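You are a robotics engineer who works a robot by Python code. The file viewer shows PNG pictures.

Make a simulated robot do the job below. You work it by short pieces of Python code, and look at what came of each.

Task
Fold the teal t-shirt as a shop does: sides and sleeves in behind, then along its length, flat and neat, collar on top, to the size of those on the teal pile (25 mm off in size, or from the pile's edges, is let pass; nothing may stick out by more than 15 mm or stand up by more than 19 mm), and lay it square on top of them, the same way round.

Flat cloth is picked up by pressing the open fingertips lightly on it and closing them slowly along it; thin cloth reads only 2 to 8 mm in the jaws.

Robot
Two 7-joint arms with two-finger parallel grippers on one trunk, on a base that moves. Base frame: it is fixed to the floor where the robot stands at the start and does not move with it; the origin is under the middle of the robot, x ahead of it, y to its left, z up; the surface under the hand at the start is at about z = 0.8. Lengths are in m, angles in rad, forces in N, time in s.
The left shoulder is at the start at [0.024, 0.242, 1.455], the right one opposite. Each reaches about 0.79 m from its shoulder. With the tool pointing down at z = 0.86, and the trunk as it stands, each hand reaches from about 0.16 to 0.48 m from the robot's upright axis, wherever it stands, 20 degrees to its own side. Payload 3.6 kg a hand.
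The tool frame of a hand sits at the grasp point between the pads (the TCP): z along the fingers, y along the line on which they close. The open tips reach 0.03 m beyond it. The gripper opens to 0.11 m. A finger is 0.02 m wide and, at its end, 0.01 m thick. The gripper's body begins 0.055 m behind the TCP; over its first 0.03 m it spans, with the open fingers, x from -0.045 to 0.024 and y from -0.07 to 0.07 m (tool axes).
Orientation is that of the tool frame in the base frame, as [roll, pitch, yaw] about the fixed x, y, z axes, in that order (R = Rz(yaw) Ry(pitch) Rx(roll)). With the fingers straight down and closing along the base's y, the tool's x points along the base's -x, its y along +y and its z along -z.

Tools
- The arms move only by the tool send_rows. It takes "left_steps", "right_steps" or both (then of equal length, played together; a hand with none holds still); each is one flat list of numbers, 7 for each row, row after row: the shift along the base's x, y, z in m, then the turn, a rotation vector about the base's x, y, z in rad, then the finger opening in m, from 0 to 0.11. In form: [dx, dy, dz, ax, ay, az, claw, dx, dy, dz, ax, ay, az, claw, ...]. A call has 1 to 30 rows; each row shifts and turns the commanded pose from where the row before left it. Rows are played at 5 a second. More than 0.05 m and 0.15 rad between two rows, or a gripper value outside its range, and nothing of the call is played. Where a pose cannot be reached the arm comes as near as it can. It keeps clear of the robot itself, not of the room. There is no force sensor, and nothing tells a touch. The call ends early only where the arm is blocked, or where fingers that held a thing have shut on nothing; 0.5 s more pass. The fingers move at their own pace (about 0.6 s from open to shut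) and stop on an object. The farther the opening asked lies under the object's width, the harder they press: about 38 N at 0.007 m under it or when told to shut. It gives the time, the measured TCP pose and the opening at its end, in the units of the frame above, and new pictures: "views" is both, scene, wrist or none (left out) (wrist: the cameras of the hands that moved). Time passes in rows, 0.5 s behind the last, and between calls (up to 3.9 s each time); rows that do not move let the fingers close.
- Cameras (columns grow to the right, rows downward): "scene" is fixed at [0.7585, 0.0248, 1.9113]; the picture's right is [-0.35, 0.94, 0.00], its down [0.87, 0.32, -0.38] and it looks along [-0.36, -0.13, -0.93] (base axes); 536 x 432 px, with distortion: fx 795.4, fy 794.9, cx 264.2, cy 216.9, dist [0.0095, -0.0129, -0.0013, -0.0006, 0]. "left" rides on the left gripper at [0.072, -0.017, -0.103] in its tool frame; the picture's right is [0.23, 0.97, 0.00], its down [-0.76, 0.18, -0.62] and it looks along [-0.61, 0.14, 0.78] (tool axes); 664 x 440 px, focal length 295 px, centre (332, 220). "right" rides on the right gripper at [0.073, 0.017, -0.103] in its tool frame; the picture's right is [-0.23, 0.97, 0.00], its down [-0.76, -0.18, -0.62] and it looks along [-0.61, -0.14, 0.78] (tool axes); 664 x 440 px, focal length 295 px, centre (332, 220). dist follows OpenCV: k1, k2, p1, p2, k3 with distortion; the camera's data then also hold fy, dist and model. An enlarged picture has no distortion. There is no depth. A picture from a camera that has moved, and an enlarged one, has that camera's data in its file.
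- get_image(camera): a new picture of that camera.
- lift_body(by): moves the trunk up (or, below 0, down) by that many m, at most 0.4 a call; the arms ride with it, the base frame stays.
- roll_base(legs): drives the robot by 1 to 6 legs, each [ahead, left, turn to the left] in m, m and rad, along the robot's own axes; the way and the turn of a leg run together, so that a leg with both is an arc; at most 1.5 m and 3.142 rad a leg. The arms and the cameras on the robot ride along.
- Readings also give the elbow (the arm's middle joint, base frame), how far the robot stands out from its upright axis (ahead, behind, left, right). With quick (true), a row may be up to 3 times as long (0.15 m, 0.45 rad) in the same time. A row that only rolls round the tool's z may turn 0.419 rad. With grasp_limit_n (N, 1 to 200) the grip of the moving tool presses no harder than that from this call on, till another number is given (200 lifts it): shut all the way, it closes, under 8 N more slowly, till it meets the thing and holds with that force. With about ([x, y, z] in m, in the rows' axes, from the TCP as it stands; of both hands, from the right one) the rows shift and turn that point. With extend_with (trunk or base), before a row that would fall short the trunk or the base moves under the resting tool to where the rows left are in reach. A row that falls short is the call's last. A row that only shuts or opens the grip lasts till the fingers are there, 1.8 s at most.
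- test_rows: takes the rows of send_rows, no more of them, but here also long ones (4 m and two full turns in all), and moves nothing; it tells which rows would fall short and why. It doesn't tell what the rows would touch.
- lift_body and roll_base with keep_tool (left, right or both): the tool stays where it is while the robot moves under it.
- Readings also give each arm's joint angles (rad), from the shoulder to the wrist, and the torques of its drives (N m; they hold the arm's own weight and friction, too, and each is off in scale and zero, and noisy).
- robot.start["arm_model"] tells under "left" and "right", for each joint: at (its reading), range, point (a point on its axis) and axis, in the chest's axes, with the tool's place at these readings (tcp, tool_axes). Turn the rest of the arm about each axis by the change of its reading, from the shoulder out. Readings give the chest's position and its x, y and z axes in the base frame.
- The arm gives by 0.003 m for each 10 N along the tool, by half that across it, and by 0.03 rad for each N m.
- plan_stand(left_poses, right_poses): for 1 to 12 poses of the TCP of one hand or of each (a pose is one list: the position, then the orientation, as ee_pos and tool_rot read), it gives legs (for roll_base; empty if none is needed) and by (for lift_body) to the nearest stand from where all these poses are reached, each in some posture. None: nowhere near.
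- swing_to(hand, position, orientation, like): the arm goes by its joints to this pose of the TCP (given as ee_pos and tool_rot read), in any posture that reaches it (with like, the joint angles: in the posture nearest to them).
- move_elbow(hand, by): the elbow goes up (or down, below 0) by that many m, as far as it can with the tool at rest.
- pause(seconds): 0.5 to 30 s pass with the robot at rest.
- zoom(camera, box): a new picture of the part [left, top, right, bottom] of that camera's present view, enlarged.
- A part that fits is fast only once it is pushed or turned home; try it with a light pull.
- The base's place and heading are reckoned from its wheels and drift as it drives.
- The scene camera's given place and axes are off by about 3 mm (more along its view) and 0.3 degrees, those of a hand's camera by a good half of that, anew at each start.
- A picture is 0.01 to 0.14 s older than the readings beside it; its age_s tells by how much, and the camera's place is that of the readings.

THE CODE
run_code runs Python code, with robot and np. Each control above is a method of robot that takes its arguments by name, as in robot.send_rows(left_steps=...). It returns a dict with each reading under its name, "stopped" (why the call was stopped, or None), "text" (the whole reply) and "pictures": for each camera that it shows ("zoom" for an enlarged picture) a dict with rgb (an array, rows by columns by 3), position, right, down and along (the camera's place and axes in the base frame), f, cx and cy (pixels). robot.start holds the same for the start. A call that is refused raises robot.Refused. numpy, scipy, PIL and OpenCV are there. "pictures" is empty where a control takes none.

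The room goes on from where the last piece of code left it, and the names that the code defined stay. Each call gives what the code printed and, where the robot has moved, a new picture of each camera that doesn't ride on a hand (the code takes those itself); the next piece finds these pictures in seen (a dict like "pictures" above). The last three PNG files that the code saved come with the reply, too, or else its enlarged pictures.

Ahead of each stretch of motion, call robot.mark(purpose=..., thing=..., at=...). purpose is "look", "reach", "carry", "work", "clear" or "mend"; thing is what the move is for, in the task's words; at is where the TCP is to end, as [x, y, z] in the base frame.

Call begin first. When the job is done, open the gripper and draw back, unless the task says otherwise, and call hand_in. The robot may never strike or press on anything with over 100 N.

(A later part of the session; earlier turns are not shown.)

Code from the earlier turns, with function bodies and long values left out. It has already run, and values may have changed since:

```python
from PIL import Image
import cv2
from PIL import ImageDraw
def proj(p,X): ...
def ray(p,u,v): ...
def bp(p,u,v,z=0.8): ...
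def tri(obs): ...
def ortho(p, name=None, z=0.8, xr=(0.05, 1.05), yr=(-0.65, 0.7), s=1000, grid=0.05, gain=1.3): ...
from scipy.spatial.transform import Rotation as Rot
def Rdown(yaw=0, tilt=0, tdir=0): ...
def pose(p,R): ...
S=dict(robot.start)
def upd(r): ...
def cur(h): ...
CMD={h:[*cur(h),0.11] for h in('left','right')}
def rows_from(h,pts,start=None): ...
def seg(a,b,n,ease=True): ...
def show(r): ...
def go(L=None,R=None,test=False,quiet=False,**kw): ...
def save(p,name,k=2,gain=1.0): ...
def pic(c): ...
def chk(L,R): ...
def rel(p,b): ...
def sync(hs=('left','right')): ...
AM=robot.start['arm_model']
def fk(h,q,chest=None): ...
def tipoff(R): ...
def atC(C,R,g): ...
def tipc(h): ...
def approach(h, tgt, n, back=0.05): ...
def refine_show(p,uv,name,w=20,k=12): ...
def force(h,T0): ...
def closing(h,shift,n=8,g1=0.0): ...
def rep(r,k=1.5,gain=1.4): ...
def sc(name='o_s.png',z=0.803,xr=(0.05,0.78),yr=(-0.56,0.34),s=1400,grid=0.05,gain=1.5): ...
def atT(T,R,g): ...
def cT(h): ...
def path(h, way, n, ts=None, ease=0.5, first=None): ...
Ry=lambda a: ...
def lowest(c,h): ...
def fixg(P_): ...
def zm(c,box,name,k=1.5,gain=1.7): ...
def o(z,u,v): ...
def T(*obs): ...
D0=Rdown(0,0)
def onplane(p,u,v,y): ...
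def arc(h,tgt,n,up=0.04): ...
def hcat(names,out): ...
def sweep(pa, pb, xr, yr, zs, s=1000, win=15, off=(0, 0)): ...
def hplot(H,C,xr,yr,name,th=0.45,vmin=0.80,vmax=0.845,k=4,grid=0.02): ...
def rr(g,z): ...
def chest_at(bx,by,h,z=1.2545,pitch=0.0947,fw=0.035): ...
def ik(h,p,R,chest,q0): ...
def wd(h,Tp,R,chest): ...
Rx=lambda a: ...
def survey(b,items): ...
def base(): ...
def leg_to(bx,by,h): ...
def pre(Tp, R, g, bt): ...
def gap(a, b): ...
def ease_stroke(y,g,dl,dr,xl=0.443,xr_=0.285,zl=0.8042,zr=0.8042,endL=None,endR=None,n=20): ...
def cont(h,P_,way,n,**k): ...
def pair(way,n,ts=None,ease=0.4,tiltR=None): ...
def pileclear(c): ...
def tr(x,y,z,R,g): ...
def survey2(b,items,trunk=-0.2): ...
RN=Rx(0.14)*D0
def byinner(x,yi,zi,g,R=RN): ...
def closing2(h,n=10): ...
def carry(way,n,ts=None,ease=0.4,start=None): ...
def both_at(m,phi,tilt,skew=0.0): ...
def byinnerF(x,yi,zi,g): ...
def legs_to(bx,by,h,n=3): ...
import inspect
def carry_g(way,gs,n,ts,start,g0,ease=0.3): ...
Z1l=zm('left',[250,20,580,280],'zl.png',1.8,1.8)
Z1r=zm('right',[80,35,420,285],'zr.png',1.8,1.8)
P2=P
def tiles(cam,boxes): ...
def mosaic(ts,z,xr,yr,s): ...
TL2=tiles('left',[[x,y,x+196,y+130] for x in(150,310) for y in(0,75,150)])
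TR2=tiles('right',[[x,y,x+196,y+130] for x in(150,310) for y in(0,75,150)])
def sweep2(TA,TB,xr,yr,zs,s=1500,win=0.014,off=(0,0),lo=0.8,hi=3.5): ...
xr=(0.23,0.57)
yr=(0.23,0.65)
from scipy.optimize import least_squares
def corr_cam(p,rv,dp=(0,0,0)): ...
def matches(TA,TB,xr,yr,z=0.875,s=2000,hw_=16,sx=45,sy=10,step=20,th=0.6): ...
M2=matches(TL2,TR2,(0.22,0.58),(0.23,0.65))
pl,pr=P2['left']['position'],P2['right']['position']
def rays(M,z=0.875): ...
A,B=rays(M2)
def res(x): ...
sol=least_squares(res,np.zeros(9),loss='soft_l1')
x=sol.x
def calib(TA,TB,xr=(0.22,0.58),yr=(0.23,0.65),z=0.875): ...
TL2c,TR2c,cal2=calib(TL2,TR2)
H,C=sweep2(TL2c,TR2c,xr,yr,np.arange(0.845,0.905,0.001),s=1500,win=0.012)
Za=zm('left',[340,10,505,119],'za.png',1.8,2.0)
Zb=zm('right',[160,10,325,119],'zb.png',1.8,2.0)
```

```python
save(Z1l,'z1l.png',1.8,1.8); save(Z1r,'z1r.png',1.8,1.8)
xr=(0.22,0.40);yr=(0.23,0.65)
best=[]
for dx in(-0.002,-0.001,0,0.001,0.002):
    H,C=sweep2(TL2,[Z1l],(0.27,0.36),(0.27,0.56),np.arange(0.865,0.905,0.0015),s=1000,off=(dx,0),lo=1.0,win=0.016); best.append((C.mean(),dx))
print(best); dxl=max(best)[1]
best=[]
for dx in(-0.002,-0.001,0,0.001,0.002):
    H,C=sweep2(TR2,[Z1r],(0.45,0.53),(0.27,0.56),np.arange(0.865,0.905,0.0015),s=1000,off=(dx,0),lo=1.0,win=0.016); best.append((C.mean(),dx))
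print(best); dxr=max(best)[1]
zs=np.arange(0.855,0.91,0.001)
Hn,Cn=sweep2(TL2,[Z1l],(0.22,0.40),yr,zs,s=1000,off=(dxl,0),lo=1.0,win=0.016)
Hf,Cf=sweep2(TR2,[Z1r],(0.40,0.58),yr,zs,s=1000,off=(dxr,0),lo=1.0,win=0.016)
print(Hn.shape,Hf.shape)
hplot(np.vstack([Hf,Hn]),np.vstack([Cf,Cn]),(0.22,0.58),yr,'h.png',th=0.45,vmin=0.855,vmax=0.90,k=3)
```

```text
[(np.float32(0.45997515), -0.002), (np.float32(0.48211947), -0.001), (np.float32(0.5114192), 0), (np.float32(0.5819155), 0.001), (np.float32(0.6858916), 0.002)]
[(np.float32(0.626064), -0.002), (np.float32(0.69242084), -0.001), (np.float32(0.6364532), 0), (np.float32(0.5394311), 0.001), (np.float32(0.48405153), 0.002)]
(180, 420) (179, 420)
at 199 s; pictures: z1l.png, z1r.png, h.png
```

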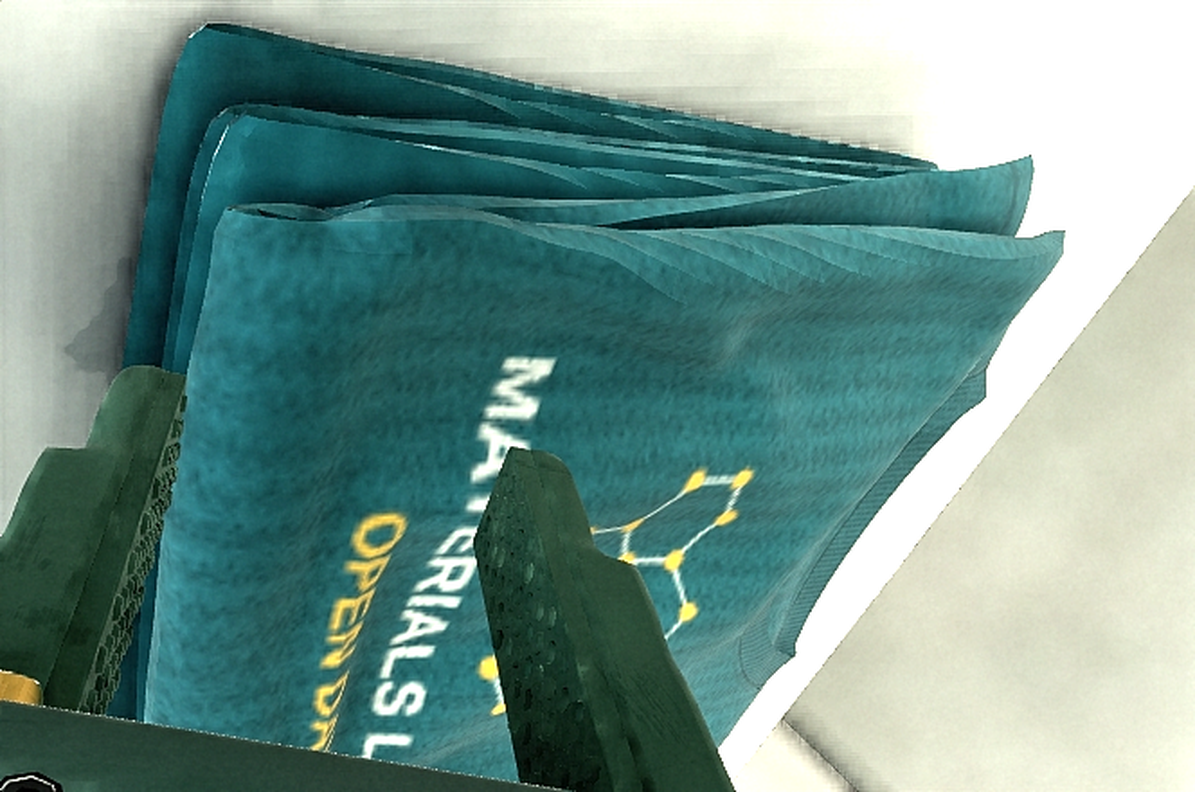

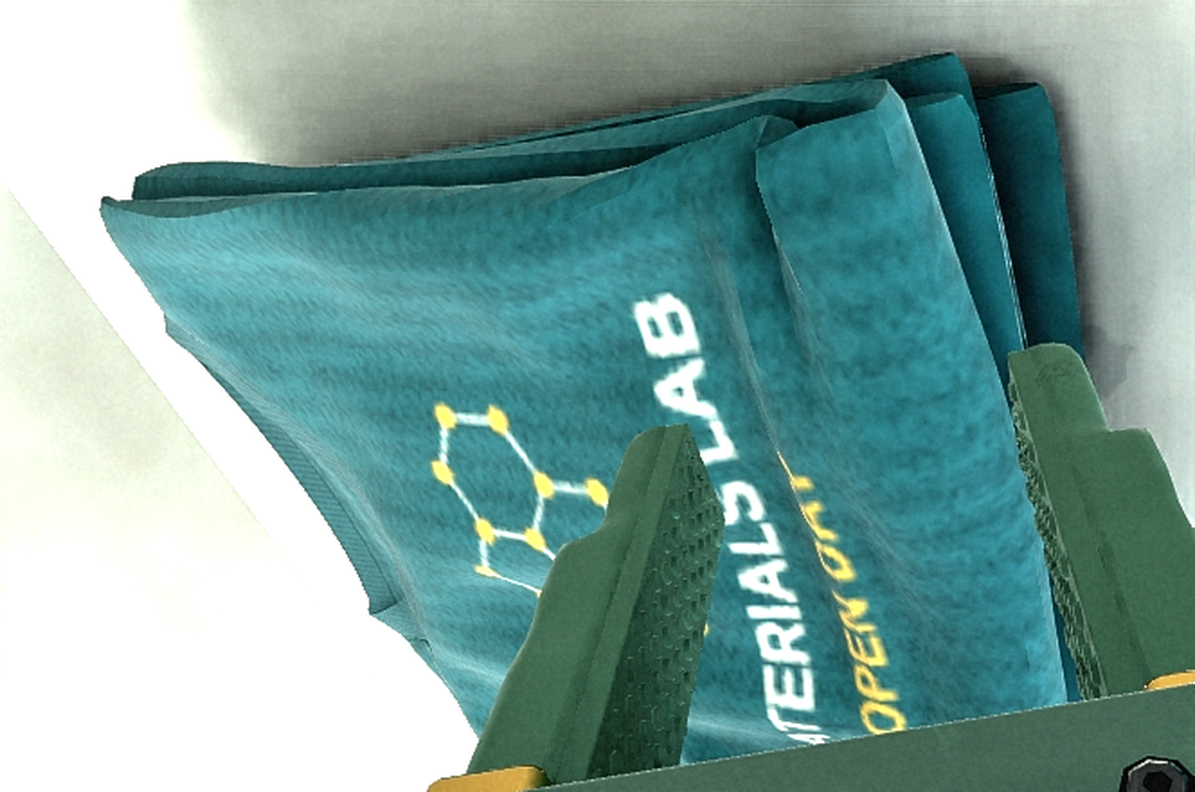

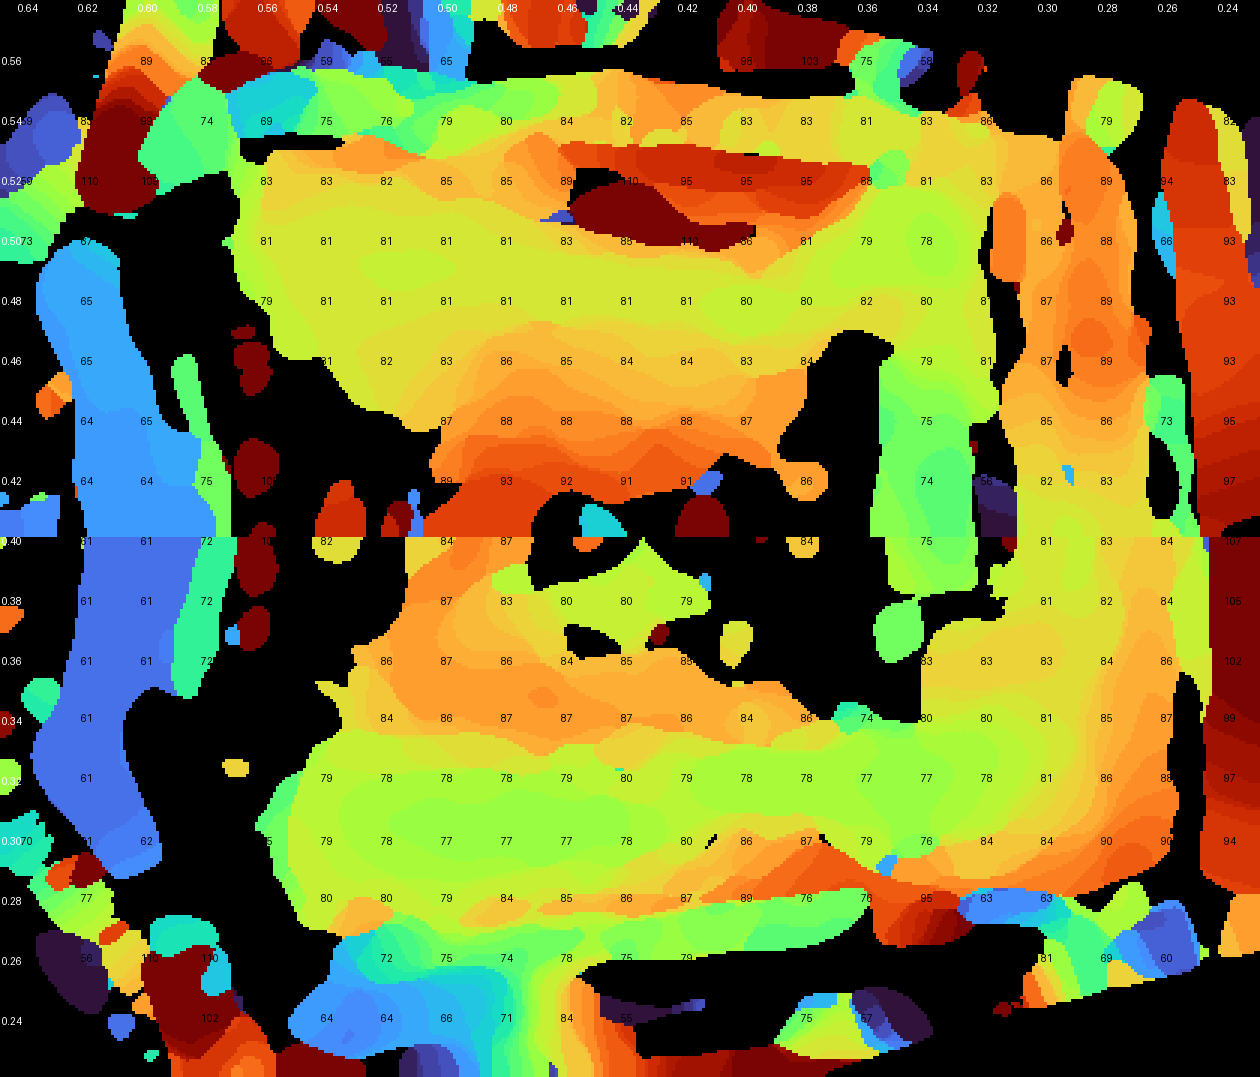

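```python
print(T((Za,852,264),(Z1l,1031,156)), T((Za,1048,490),(Z1l,1063,233)), T((Zb,232,375),(Z1r,136,179)))
def eul(c): return c[0].tolist()+c[1].as_euler('xyz').tolist()
Rh=Rdown(np.pi,0,0); Rh2=Rdown(np.pi,0.35,np.pi)
print(Rh.as_matrix().round(2), CMD['right'][1].as_matrix().round(2))
hold0=atT([0.274,0.577,0.862],Rh,0.04); hold1=atT([0.285,0.566,0.925],Rh2,0)
al=0.5; td=-0.15
Rs=Rdown(td,np.pi/2-al,td); print(Rs.as_matrix().round(2))
s0=atT([0.20,0.535,0.90],Rs,0); s1=atT([0.335,0.522,0.875],Rs,0)
print('gap',gap(s1,hold1),lowest(s1,'left'),lowest(hold1,'right'))
r=robot.plan_stand(left_poses=[eul(s0),eul(s1)],right_poses=[eul(hold0),eul(hold1)]); print(r['text'])
go(None,[hold0],test=True); go([s0,s1],None,test=True)
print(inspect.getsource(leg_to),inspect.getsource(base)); print(S['stands out'])
```

```text
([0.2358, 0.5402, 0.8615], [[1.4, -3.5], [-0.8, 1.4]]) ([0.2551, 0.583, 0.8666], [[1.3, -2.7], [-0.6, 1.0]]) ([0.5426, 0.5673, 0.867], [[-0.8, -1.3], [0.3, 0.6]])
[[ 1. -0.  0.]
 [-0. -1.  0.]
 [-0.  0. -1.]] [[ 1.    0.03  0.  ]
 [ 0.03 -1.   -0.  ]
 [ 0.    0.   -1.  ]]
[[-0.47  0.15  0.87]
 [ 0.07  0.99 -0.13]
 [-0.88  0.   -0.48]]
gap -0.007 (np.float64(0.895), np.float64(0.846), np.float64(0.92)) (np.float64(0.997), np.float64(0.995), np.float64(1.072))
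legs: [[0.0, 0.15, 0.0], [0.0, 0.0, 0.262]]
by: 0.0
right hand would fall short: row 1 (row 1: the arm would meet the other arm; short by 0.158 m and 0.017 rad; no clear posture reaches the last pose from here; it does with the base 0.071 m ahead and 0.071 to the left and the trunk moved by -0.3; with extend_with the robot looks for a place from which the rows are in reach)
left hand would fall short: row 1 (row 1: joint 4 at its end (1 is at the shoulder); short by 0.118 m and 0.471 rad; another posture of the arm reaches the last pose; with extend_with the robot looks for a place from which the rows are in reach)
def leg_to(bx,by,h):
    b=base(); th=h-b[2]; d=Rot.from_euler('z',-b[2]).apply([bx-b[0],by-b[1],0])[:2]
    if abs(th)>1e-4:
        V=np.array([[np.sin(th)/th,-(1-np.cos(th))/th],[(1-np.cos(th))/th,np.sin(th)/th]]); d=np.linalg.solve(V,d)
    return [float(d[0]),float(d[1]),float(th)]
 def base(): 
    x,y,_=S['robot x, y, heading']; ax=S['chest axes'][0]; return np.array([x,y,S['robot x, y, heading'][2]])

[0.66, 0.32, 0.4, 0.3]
at 199 s; pictures: scene
```

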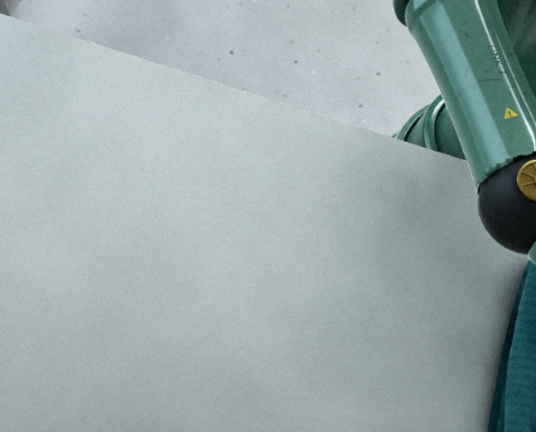

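```python
def chest2(b,dz=0):
    b0=base(); Q=Rot.from_euler('z',b[2]-b0[2]).as_matrix(); cp=np.array(S['chest position'])-[b0[0],b0[1],0]
    return Q@cp+[b[0],b[1],dz],Q@np.array(S['chest axes']).T
def margin(h,q):
    rg=np.array(AM[h]['range']); return np.minimum(q-rg[:,0],rg[:,1]-q)
def trackik(h,poses,ch,q0):
    q=np.array(q0); out=[]
    for c in poses:
        q,e=ik(h,c[0],c[1],ch,q); out.append((q,e))
    return out
qL=np.array(S['left_joint angles']); qR=np.array(S['right_joint angles'])
res_=[]
for bx in(-0.22,-0.16,-0.10):
  for by in(0.3,0.38,0.45):
    for hd in(0.2,0.45,0.7):
        ch=chest2((bx,by,hd))
        # hands ride with the base to start
        def start(h,q): t,R_,_,_=fk(h,q,ch); return [t,Rot.from_matrix(R_),0]
        l=trackik('left',seg(start('left',qL),s0,5)+[s1],ch,qL); r_=trackik('right',seg(start('right',qR),hold0,3)+[hold1],ch,qR)
        el=max(e for q,e in l[-2:]); er=max(e for q,e in r_[-2:])
        ml=min(margin('left',q).min() for q,e in l[-2:]); mr=min(margin('right',q).min() for q,e in r_[-2:])
        if el<0.004 and er<0.004: print(bx,by,hd,'L',round(ml,2),l[-2][0].round(2),'R',round(mr,2),r_[-2][0].round(2))
```

```text
-0.22 0.3 0.7 L 0.33 [ 0.72  0.34 -1.29  1.76  0.3  -0.79  0.9 ] R 0.64 [ 1.3   0.27 -1.51  1.07  1.77 -1.64 -1.13]
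-0.22 0.38 0.45 L 0.52 [ 0.79  0.44 -1.51  1.96  0.07 -1.16  1.53] R 0.48 [ 1.29  0.14 -1.53  1.09  1.75 -1.67 -1.22]
-0.22 0.38 0.7 L 0.2 [ 0.81  0.2  -1.52  1.76  0.15 -0.97  1.26] R 0.61 [ 1.25  0.55 -1.5   1.46  1.74 -1.66 -1.01]
-0.22 0.45 0.2 L 0.46 [ 0.89  0.44 -1.72  2.05  0.13 -1.6   1.99] R 0.2 [ 1.29 -0.01 -1.54  1.02  1.74 -1.68 -1.38]
-0.22 0.45 0.45 L 0.34 [ 0.9   0.23 -1.7   1.88  0.12 -1.36  1.76] R 0.61 [ 1.25  0.39 -1.51  1.4   1.73 -1.7  -1.14]
-0.22 0.45 0.7 L 0.03 [ 0.89  0.03 -1.71  1.7   0.12 -1.14  1.53] R 0.61 [ 1.21  0.77 -1.5   1.7   1.7  -1.64 -0.99]
-0.16 0.3 0.45 L 0.36 [ 0.57  0.75 -1.31  2.15  0.   -0.96  1.35] R 0.18 [ 1.31 -0.14 -1.58  0.84  1.77 -1.64 -1.18]
-0.16 0.3 0.7 L 0.52 [ 0.64  0.49 -1.31  1.97  0.22 -0.84  0.98] R 0.66 [ 1.29  0.28 -1.55  1.29  1.75 -1.67 -0.9 ]
-0.16 0.38 0.2 L 0.24 [ 0.76  0.73 -1.72  2.28 -0.06 -1.53  1.96] R 0.06 [ 1.28 -0.21 -1.6   0.94  1.74 -1.67 -1.25]
-0.16 0.38 0.45 L 0.38 [ 0.77  0.54 -1.63  2.13 -0.01 -1.29  1.66] R 0.58 [ 1.27  0.17 -1.57  1.33  1.73 -1.7  -0.99]
-0.16 0.38 0.7 L 0.38 [ 0.76  0.34 -1.58  1.97  0.08 -1.07  1.36] R 0.66 [ 1.25  0.54 -1.55  1.64  1.71 -1.68 -0.8 ]
-0.16 0.45 0.2 L 0.33 [ 0.89  0.45 -1.88  2.19  0.13 -1.83  2.17] R 0.42 [ 1.26  0.06 -1.58  1.31  1.72 -1.73 -1.13]
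-0.16 0.45 0.45 L 0.46 [ 0.89  0.29 -1.83  2.05  0.09 -1.55  1.9 ] R 0.64 [ 1.24  0.4  -1.56  1.62  1.7  -1.72 -0.93]
-0.16 0.45 0.7 L 0.21 [ 0.87  0.13 -1.8   1.91  0.08 -1.29  1.65] R 0.63 [ 1.2   0.75 -1.55  1.88  1.66 -1.67 -0.78]
-0.1 0.3 0.45 L 0.22 [ 0.51  0.88 -1.41  2.3  -0.16 -1.01  1.49] R 0.28 [ 1.29 -0.12 -1.62  1.08  1.75 -1.67 -0.94]
-0.1 0.3 0.7 L 0.37 [ 0.54  0.65 -1.33  2.15  0.11 -0.85  1.04] R 0.65 [ 1.28  0.25 -1.6   1.44  1.73 -1.68 -0.7 ]
-0.1 0.38 0.2 L 0.13 [ 0.77  0.75 -1.93  2.38 -0.13 -1.74  2.13] R 0.23 [ 1.26 -0.17 -1.64  1.2   1.72 -1.71 -1.01]
-0.1 0.38 0.45 L 0.24 [ 0.76  0.62 -1.79  2.28 -0.1  -1.42  1.79] R 0.56 [ 1.26  0.16 -1.62  1.51  1.71 -1.73 -0.78]
-0.1 0.38 0.7 L 0.37 [ 0.73  0.46 -1.67  2.15 -0.02 -1.16  1.45] R 0.73 [ 1.24  0.49 -1.61  1.78  1.68 -1.71 -0.59]
-0.1 0.45 0.2 L 0.23 [ 0.89  0.41 -2.07  2.29  0.17 -2.1   2.38] R 0.47 [ 1.24  0.07 -1.63  1.52  1.7  -1.76 -0.91]
-0.1 0.45 0.45 L 0.32 [ 0.89  0.32 -1.99  2.19  0.07 -1.75  2.06] R 0.7 [ 1.23  0.38 -1.62  1.78  1.67 -1.75 -0.71]
-0.1 0.45 0.7 L 0.33 [ 0.86  0.21 -1.92  2.09  0.03 -1.45  1.77] R 0.49 [ 1.2   0.7  -1.62  2.02  1.62 -1.71 -0.55]
at 199 s; pictures: none, as the robot has not moved
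```

```python
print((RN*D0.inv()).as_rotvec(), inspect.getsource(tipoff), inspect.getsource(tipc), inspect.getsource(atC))
Z=zm('right',[500,150,664,330],'z.png',1.5,1.0)
for uv in((655,300),(640,290),(660,260),(625,300)):
    print(uv,bp(P2['right'],*uv,z=0.0).round(2))
pts=np.array([[-0.5,0.2,0],[-0.5,0.5,0],[-0.3,0.7,0],[-0.6,0,0]]); print(np.array(proj(P2['right'],pts)).T.round())
save(P2['right'],'right.png',1.5,1.0)
```

```text
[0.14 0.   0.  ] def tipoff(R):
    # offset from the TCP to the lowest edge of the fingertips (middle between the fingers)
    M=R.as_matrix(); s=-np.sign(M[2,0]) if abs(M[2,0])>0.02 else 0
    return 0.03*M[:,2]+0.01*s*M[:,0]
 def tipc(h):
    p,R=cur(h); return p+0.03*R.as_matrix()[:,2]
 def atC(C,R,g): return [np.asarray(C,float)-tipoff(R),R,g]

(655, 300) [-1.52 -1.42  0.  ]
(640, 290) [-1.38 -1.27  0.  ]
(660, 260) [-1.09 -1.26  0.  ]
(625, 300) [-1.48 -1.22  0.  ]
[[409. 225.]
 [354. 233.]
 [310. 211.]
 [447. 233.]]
at 199 s; pictures: z.png, right.png
```

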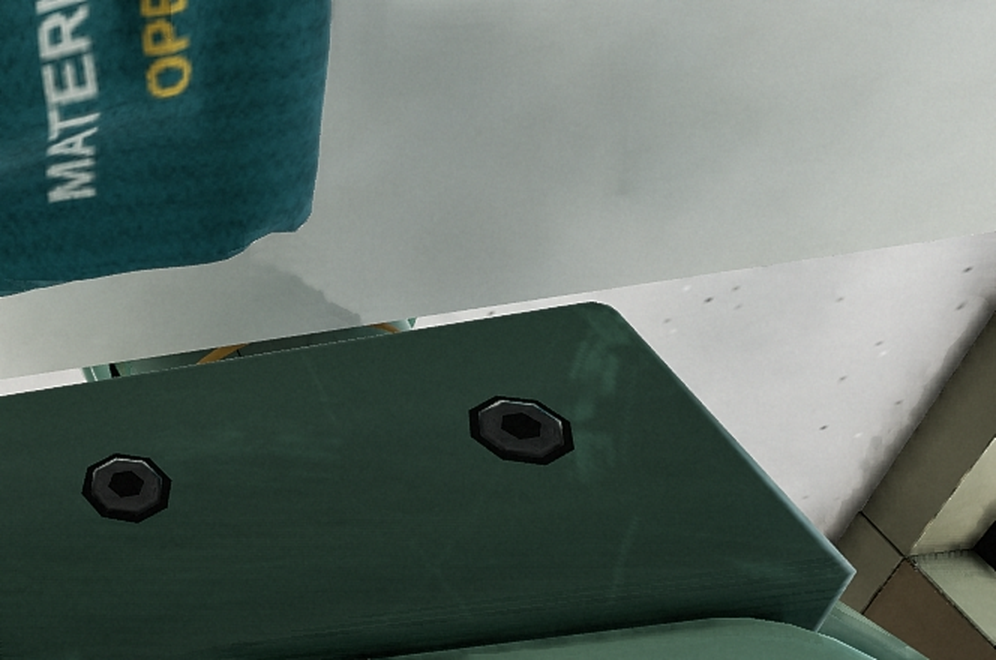

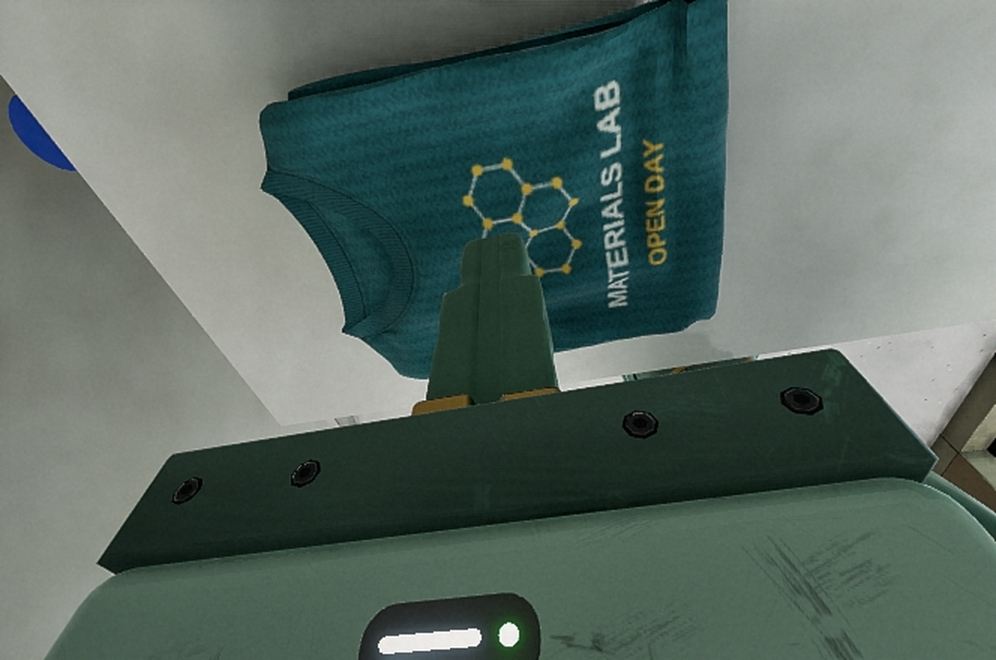

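```python
Z1=zm('left',[440,120,664,330],'z.png',1.5,1.0)
print(tri([(P2['left'],824/1.5,290/1.5),(P2['right'],73/1.5,170/1.5)]))
print(tri([(P2['left'],790/1.5,330/1.5),(P2['right'],15/1.5,95/1.5)]))
print([bp(P2['left'],u/1.5,v/1.5,0.0).round(2) for u,v in((812,310),(745,400),(760,435))],bp(P2['right'],45/1.5,130/1.5,0.0).round(2))
bt=(-0.16,0.36,0.52); ch=chest2(bt)
def start(h,q): t,R_,_,_=fk(h,q,ch); return [t,Rot.from_matrix(R_),0]
l=trackik('left',seg(start('left',qL),s0,6)+[s1],ch,qL)
for q,e in l: print(q.round(2),round(e,4),'elbow',fk('left',q,ch)[3][3].round(2),'wrist',fk('left',q,ch)[3][5].round(2))
print(start('left',qL)[0],start('right',qR)[0])
```

```text
(array([0.48546139, 1.05032243, 0.57858795]), [array([-0.5, -0.3]), array([-0.7,  0.3])])
(array([0.58426713, 1.06389145, 0.56433473]), [array([-1. , -0.6]), array([-1.7,  0.5])])
[array([0.8 , 1.66, 0.  ]), array([1.25, 1.7 , 0.  ]), array([1.43, 1.9 , 0.  ])] [0.51 1.61 0.  ]
[ 1.42  0.41 -1.22  2.06  2.22 -2.3   1.91] 0.0 elbow [-0.03  0.83  1.19] wrist [0.12 0.6  1.28]
[ 1.21  0.41 -1.16  2.19  1.86 -2.25  1.83] 0.0 elbow [-0.05  0.82  1.13] wrist [0.09 0.6  1.24]
[ 0.99  0.44 -1.2   2.27  1.34 -2.03  1.62] 0.0 elbow [-0.08  0.81  1.08] wrist [0.06 0.58 1.18]
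[ 0.85  0.51 -1.33  2.28  0.8  -1.66  1.45] 0.0 elbow [-0.12  0.81  1.05] wrist [0.04 0.58 1.11]
[ 0.76  0.54 -1.45  2.2   0.34 -1.34  1.42] 0.0 elbow [-0.15  0.81  1.03] wrist [0.02 0.57 1.05]
[ 0.7   0.54 -1.51  2.1   0.01 -1.14  1.46] 0.0 elbow [-0.16  0.8   1.02] wrist [0.01 0.56 1.01]
[ 0.88  0.22 -1.51  1.55  0.08 -0.87  1.4 ] 0.0 elbow [-0.06  0.75  1.04] wrist [0.14 0.55 0.98]
[0.14461039 0.61110285 1.12022908] [0.35278488 0.62159237 1.12079518]
at 199 s; pictures: z.png
```

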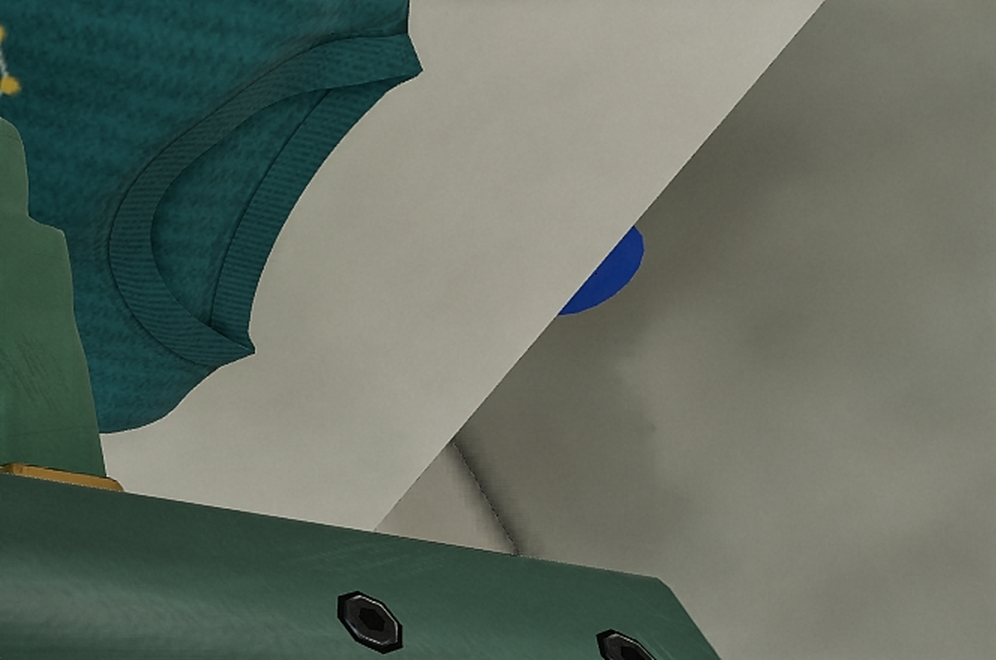

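```python
bt=(-0.16,0.35,0.54)
robot.mark(purpose='reach',thing="teal t-shirt's hem corner",at=[0.145,0.60,1.12])
r=upd(robot.roll_base(legs=[leg_to(*bt)])); show(r); sync()
RP=Rdown(np.pi,0.14,-np.pi/2); print(RP.as_matrix().round(2))
L=path('left',[([0.165,0.565,0.985],Rdown(td/2,0.6,td),0),([0.19,0.538,0.905],Rs,0)],16,[0,0.55,1])
R=path('right',[([0.31,0.595,1.02],Rdown(np.pi,0.08,-np.pi/2),0.04),([0.271,0.578,0.905],RP,0.05)],16,[0,0.45,1])
fixg(R)
print([gap(a,b) for a,b in zip(L,R)]); r=go(L,R,test=True)
```

```text
stopped: None
  clock 201.1
  left_ee_pos [0.1397, 0.6076, 1.1197]
  left_tool_rot [-3.14, 0.002, -3.072]
  left_grip_width 0.0
  left_joint angles [1.56, 0.407, -1.274, 1.96, 2.442, -2.332, 1.932]
  left_elbow [-0.035, 0.8251, 1.232]
  right_ee_pos [0.3476, 0.6216, 1.1199]
  right_tool_rot [3.14, 0.002, 0.063]
  right_grip_width 0.0
  right_joint angles [1.705, 0.059, -1.431, 0.925, 2.248, -2.119, -1.068]
  right_elbow [0.273, 0.3441, 1.272]
  chest position [-0.1315, 0.3715, 1.256]
  robot x, y, heading [-0.1615, 0.352, 0.543]
[[ 1.   -0.    0.  ]
 [-0.   -0.99 -0.14]
 [ 0.    0.14 -0.99]]
[np.float64(0.093), np.float64(0.098), np.float64(0.104), np.float64(0.111), np.float64(0.109), np.float64(0.106), np.float64(0.103), np.float64(0.099), np.float64(0.096), np.float64(0.093), np.float64(0.09), np.float64(0.087), np.float64(0.084), np.float64(0.082), np.float64(0.08), np.float64(0.079)]
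every row is in reach
at 201 s; pictures: scene
```

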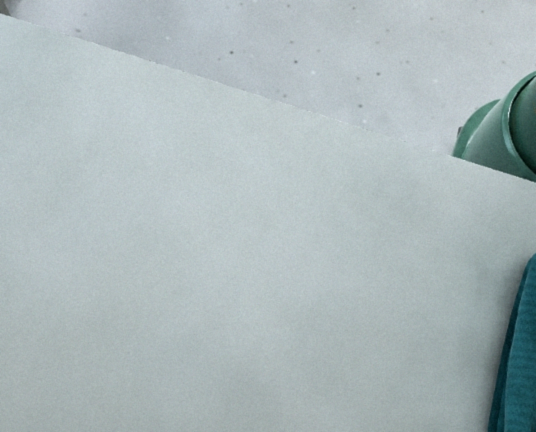

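```python
P3={c:pic(c) for c in ('left','right')}
robot.mark(purpose='reach',thing="teal t-shirt's near shoulder and hem corner",at=R[-1][0].tolist())
r=go(L,R,views='wrist'); rep(r)
P4={c:pic(c) for c in ('left','right')}
save(P4['left'],'left.png',1.5,1.5); save(P4['right'],'right.png',1.5,1.5)
ortho(P3['left'],'o.png',z=0.865,xr=(0.2,0.6),yr=(0.2,0.68),s=1700,grid=0.02,gain=1.6)
```

```text
stopped: None
  clock 205.2
  left_ee_pos [0.1637, 0.5416, 0.9186]
  left_tool_rot [-3.14, 1.07, 2.995]
  left_grip_width 0.0
  left_joint angles [0.459, 0.538, -1.246, 2.135, 0.061, -1.044, 1.145]
  left_elbow [-0.2148, 0.761, 0.995]
  right_ee_pos [0.2719, 0.5806, 0.9347]
  right_tool_rot [3.003, 0.002, -0.002]
  right_grip_width 0.0499
  right_joint angles [1.395, 0.122, -1.599, 1.237, 1.967, -1.904, -0.853]
  right_elbow [0.274, 0.3211, 1.1711]
  chest position [-0.1308, 0.3706, 1.2564]
  robot x, y, heading [-0.1612, 0.3517, 0.543]
left pos [0.1637, 0.5416, 0.9186] err [-0.0003 -0.0003 -0.0008] grip 0.0
right pos [0.2719, 0.5806, 0.9347] err [ 0.0009 -0.0016 -0.    ] grip 0.0499
at 205 s; pictures: scene, left.png, right.png, o.png
```

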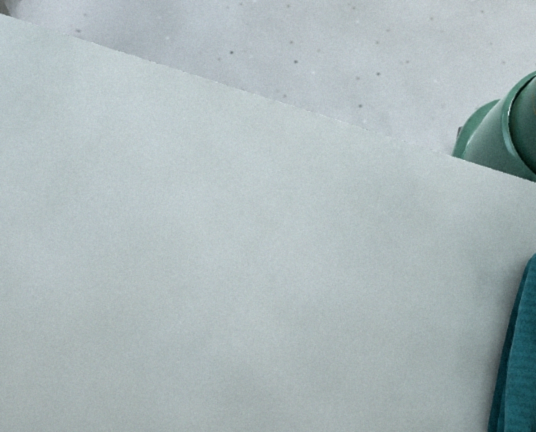

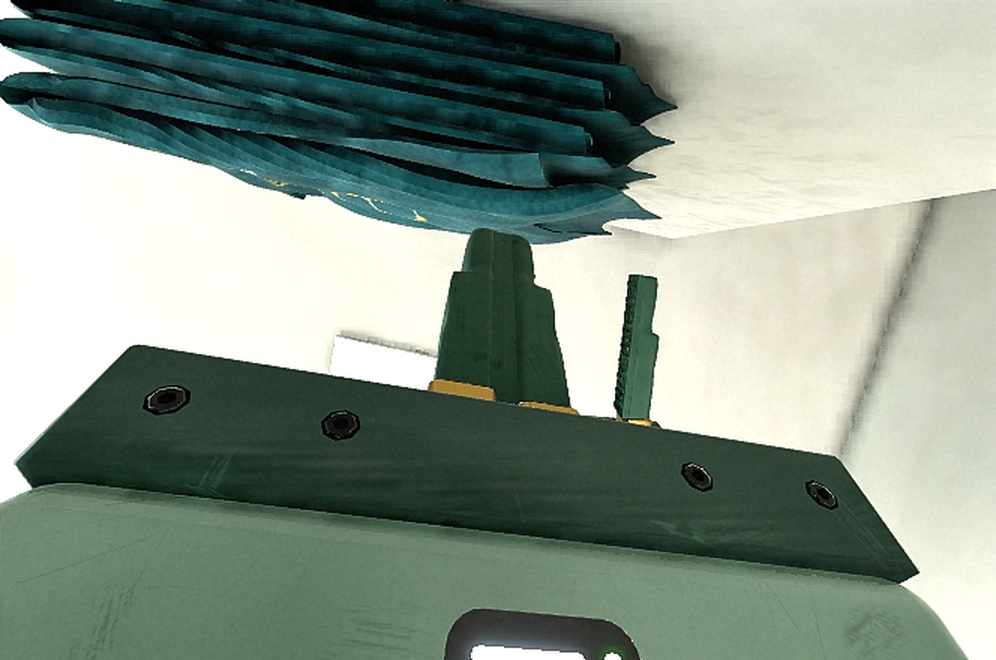

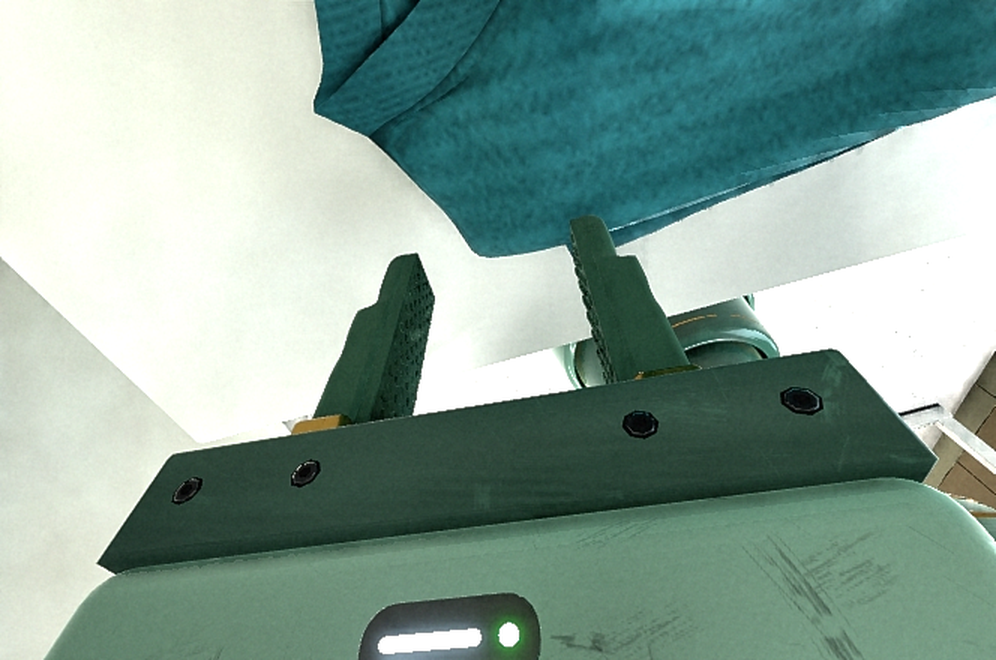

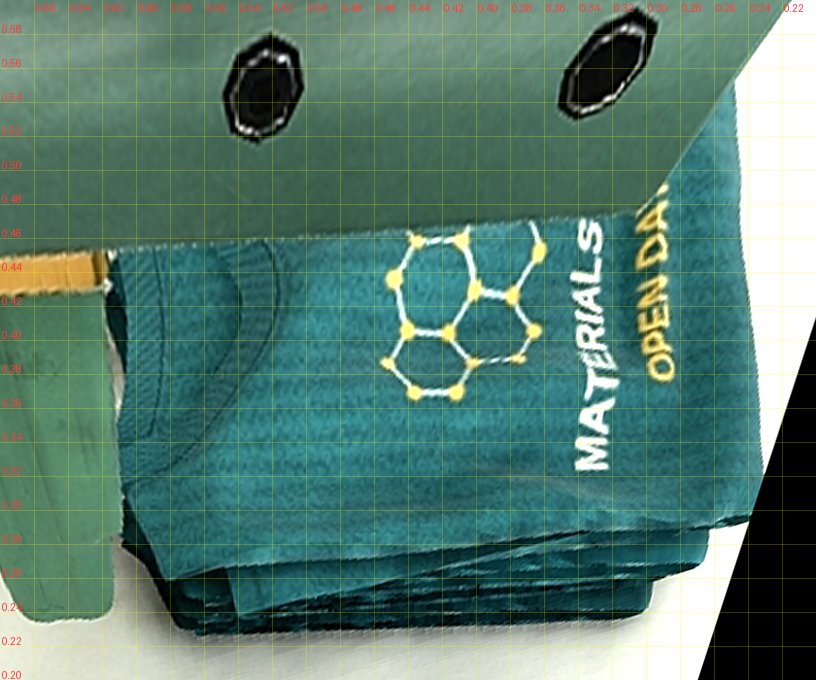

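```python
def side(ts,name,x=0.255,yr=(0.22,0.66),zr=(0.79,0.96),s=3400,gain=2.2,grid=0.01):
    W=int((yr[1]-yr[0])*s);H=int((zr[1]-zr[0])*s)
    yy,zz=np.meshgrid(yr[1]-(np.arange(W)+.5)/s,zr[1]-(np.arange(H)+.5)/s); X=np.stack([np.full_like(yy,x),yy,zz],-1)
    acc=np.zeros((H,W,3),'f4'); ws=np.zeros((H,W),'f4')
    for p in ts:
        u,v=proj(p,X); h,w=p['rgb'].shape[:2]; wt=(np.clip(np.minimum(np.minimum(u,w-1-u),np.minimum(v,h-1-v))/20,0,1)*(p['f']/295)**4).astype('f4')
        acc+=cv2.remap(p['rgb'],u.astype('f4'),v.astype('f4'),cv2.INTER_CUBIC)*wt[...,None]; ws+=wt
    o_=255*np.clip(acc/np.maximum(ws,1e-6)[...,None]/255*gain,0,1)**0.8
    im=Image.fromarray(o_.astype('u1')); d=ImageDraw.Draw(im,'RGBA')
    for z in np.arange(np.ceil(zr[0]/grid)*grid,zr[1],grid):
        r=(zr[1]-z)*s; d.line([(0,r),(W,r)],fill=(255,200,0,45)); d.text((2,r-11),f'{z:.2f}',fill=(255,60,60,255))
    for y in np.arange(np.ceil(yr[0]/0.02)*0.02,yr[1],0.02):
        c=(yr[1]-y)*s; d.line([(c,0),(c,H)],fill=(255,200,0,45)); d.text((c+2,2),f'{y:.2f}',fill=(255,60,60,255))
    im.save(name)
TS4=tiles('left',[[0,0,250,166],[130,10,380,176],[240,10,490,176]])+[P4['left']]
side(TS4,'s1.png'); side(TS4,'s2.png',yr=(0.44,0.66),zr=(0.83,0.93),s=6500)
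Z4l=zm('left',[300,60,460,166],'zl.png',1.8,2.2); Z4r=robot.zoom(camera='right',box=[190,30,470,215])['pictures']['zoom']
print(P4['left']['position'],P4['right']['position'])
```

```text
[0.0368 0.5434 0.9059] [0.3454 0.5772 1.0388]
at 205 s; pictures: s1.png, s2.png, zl.png
```

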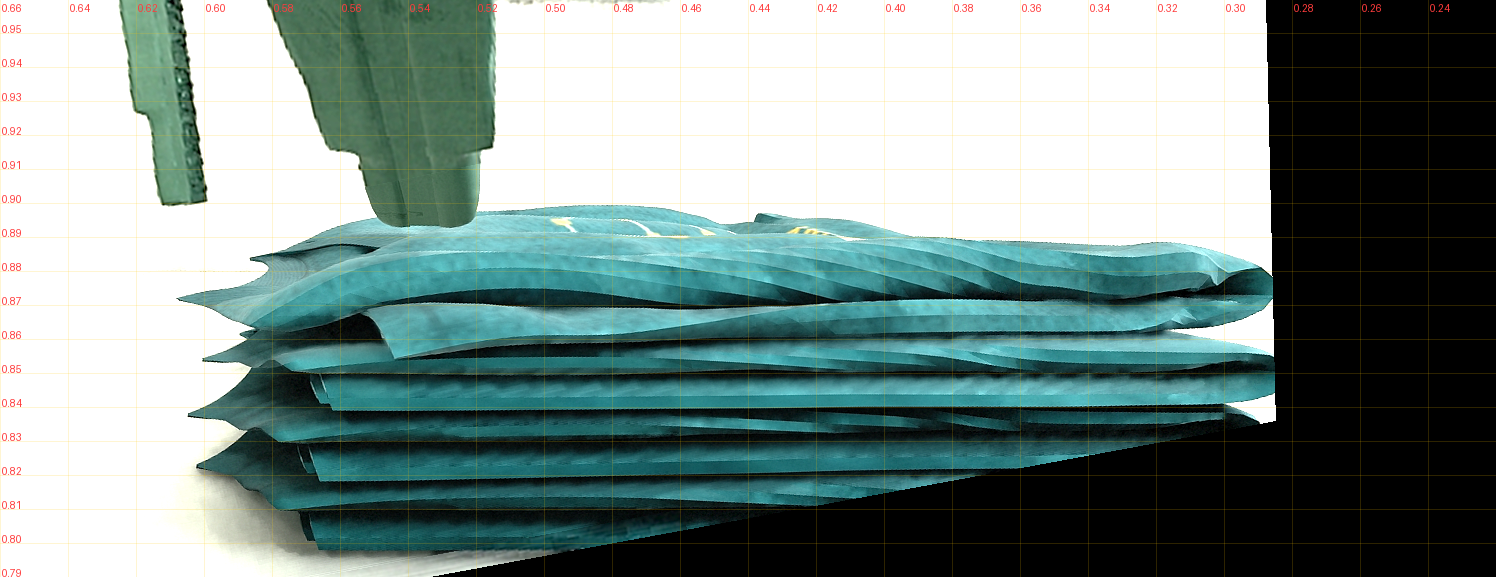

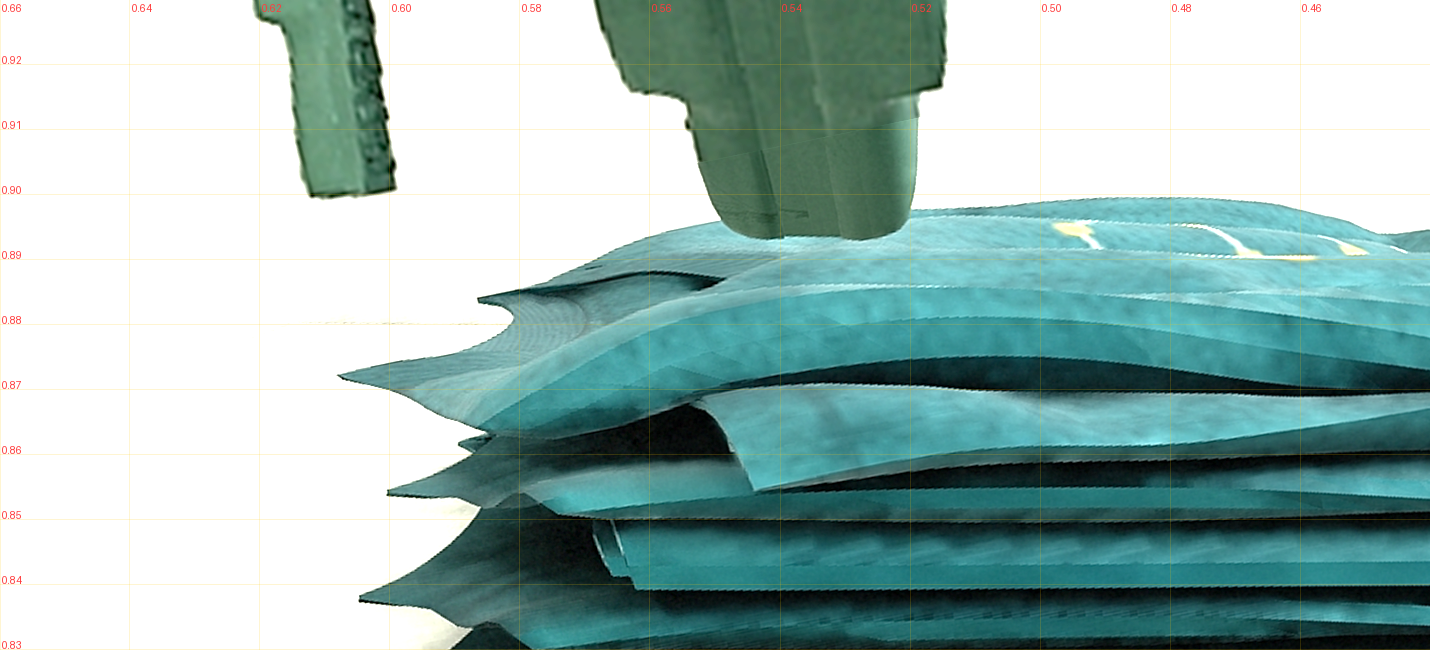

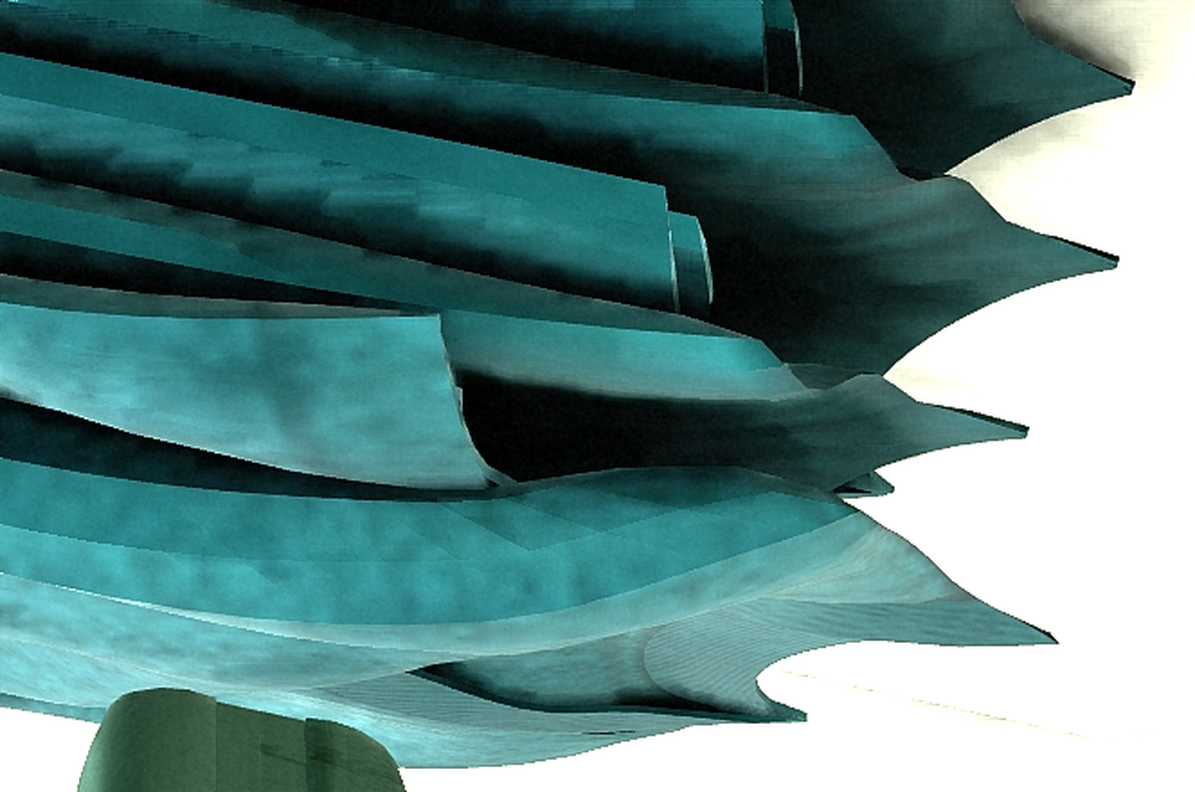

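```python
def pinchR(x,yi,zi,g,t):
    R_=Rdown(np.pi,t,-np.pi/2); e=np.array([0,np.cos(t),-np.sin(t)]); return (np.array([x,yi,zi])+0.5*max(g,0.007)*e,R_,g)
T0={h:np.array(S[h+'_joint torques']) for h in('left','right')}
R=path('right',[pinchR(0.271,0.565,0.876,0.038,0.13),pinchR(0.271,0.565,0.8678,0.038,0.13)],7,[0,0.55,1],ease=0.2)
robot.mark(purpose='reach',thing="teal t-shirt's near shoulder",at=R[-1][0].tolist())
r=go(None,R,quiet=True); rep(r); print(force('right',T0))
TS=tiles('left',[[260,40,490,192]]); side(TS+[pic('left')],'s2.png',x=0.262,yr=(0.46,0.66),zr=(0.83,0.93),s=6500)
save(pic('right'),'right.png',1.5,1.5)
```

```text
left pos [0.1638, 0.5415, 0.9188] err [-0.0002 -0.0004 -0.0006] grip 0.0
right pos [0.2711, 0.5867, 0.8955] err [ 0.0001 -0.001   0.0004] grip 0.0381
[1.2 1.1 1. ]
at 207 s; pictures: scene, s2.png, right.png
```

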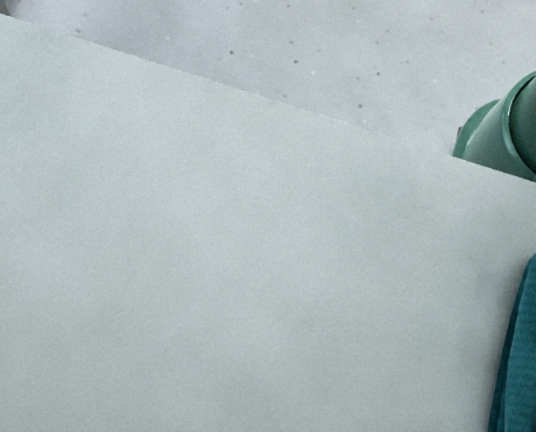

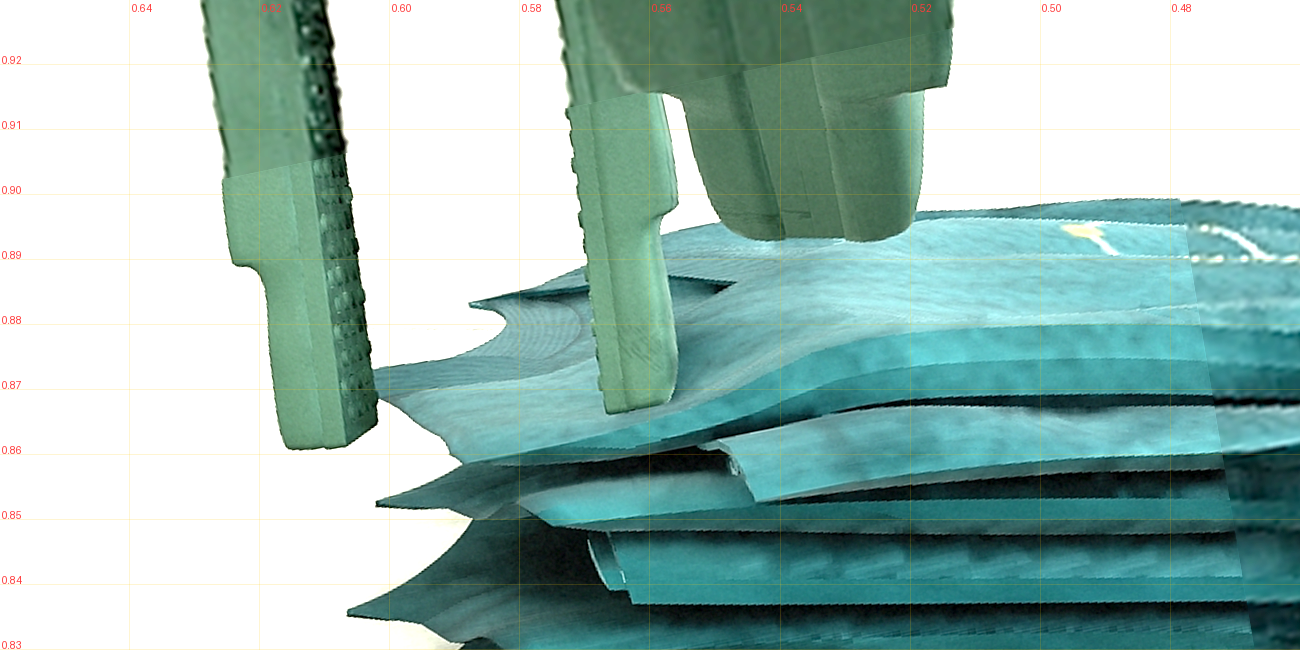

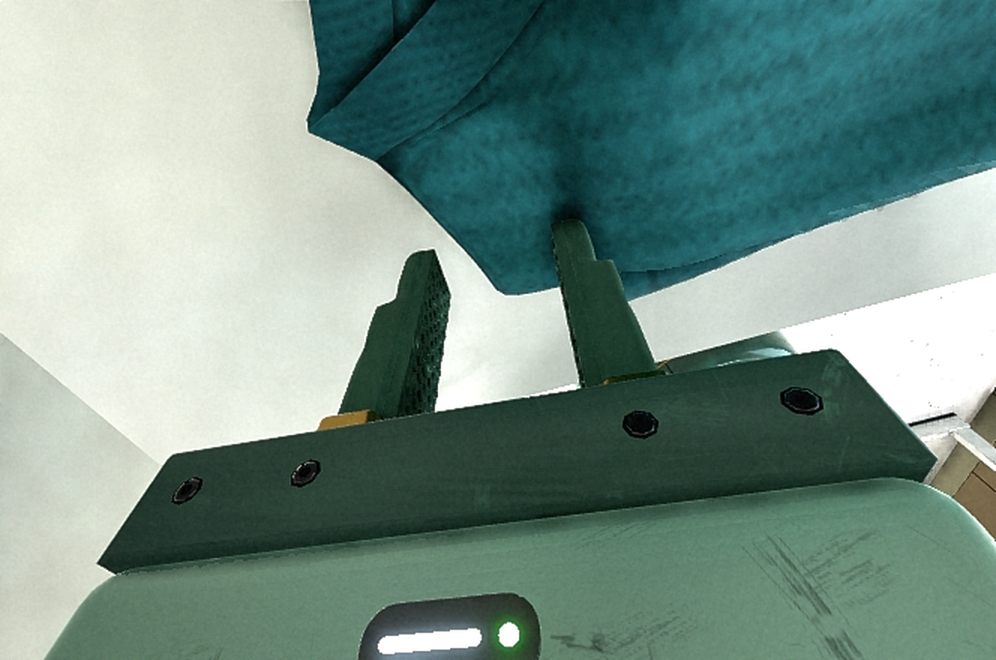

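```python
R=[]
for g in np.linspace(0.038,0.008,8):
    f_=(0.038-g)/0.03; t=0.13+0.11*f_**1.5; zi=0.8601+(g+0.01)*np.sin(t)
    R.append(atT(*pinchR(0.271,0.565,zi,g,t)))
R+= [[R[-1][0],R[-1][1],0.0]]*2
robot.mark(purpose='work',thing="teal t-shirt's near shoulder",at=R[-1][0].tolist())
r=go(None,R,quiet=True); rep(r); print(force('right',T0))
TS=tiles('left',[[260,40,490,192]]); side(TS+[pic('left')],'s2.png',x=0.262,yr=(0.46,0.66),zr=(0.83,0.93),s=6500)
save(pic('right'),'right.png',1.5,1.5)
```

```text
left pos [0.1636, 0.5414, 0.9188] err [-0.0004 -0.0005 -0.0006] grip 0.0
right pos [0.2717, 0.575, 0.8937] err [ 0.0007 -0.001   0.0011] grip 0.0022
[-0.1 -0.8  4.7]
at 210 s; pictures: scene, s2.png, right.png
```

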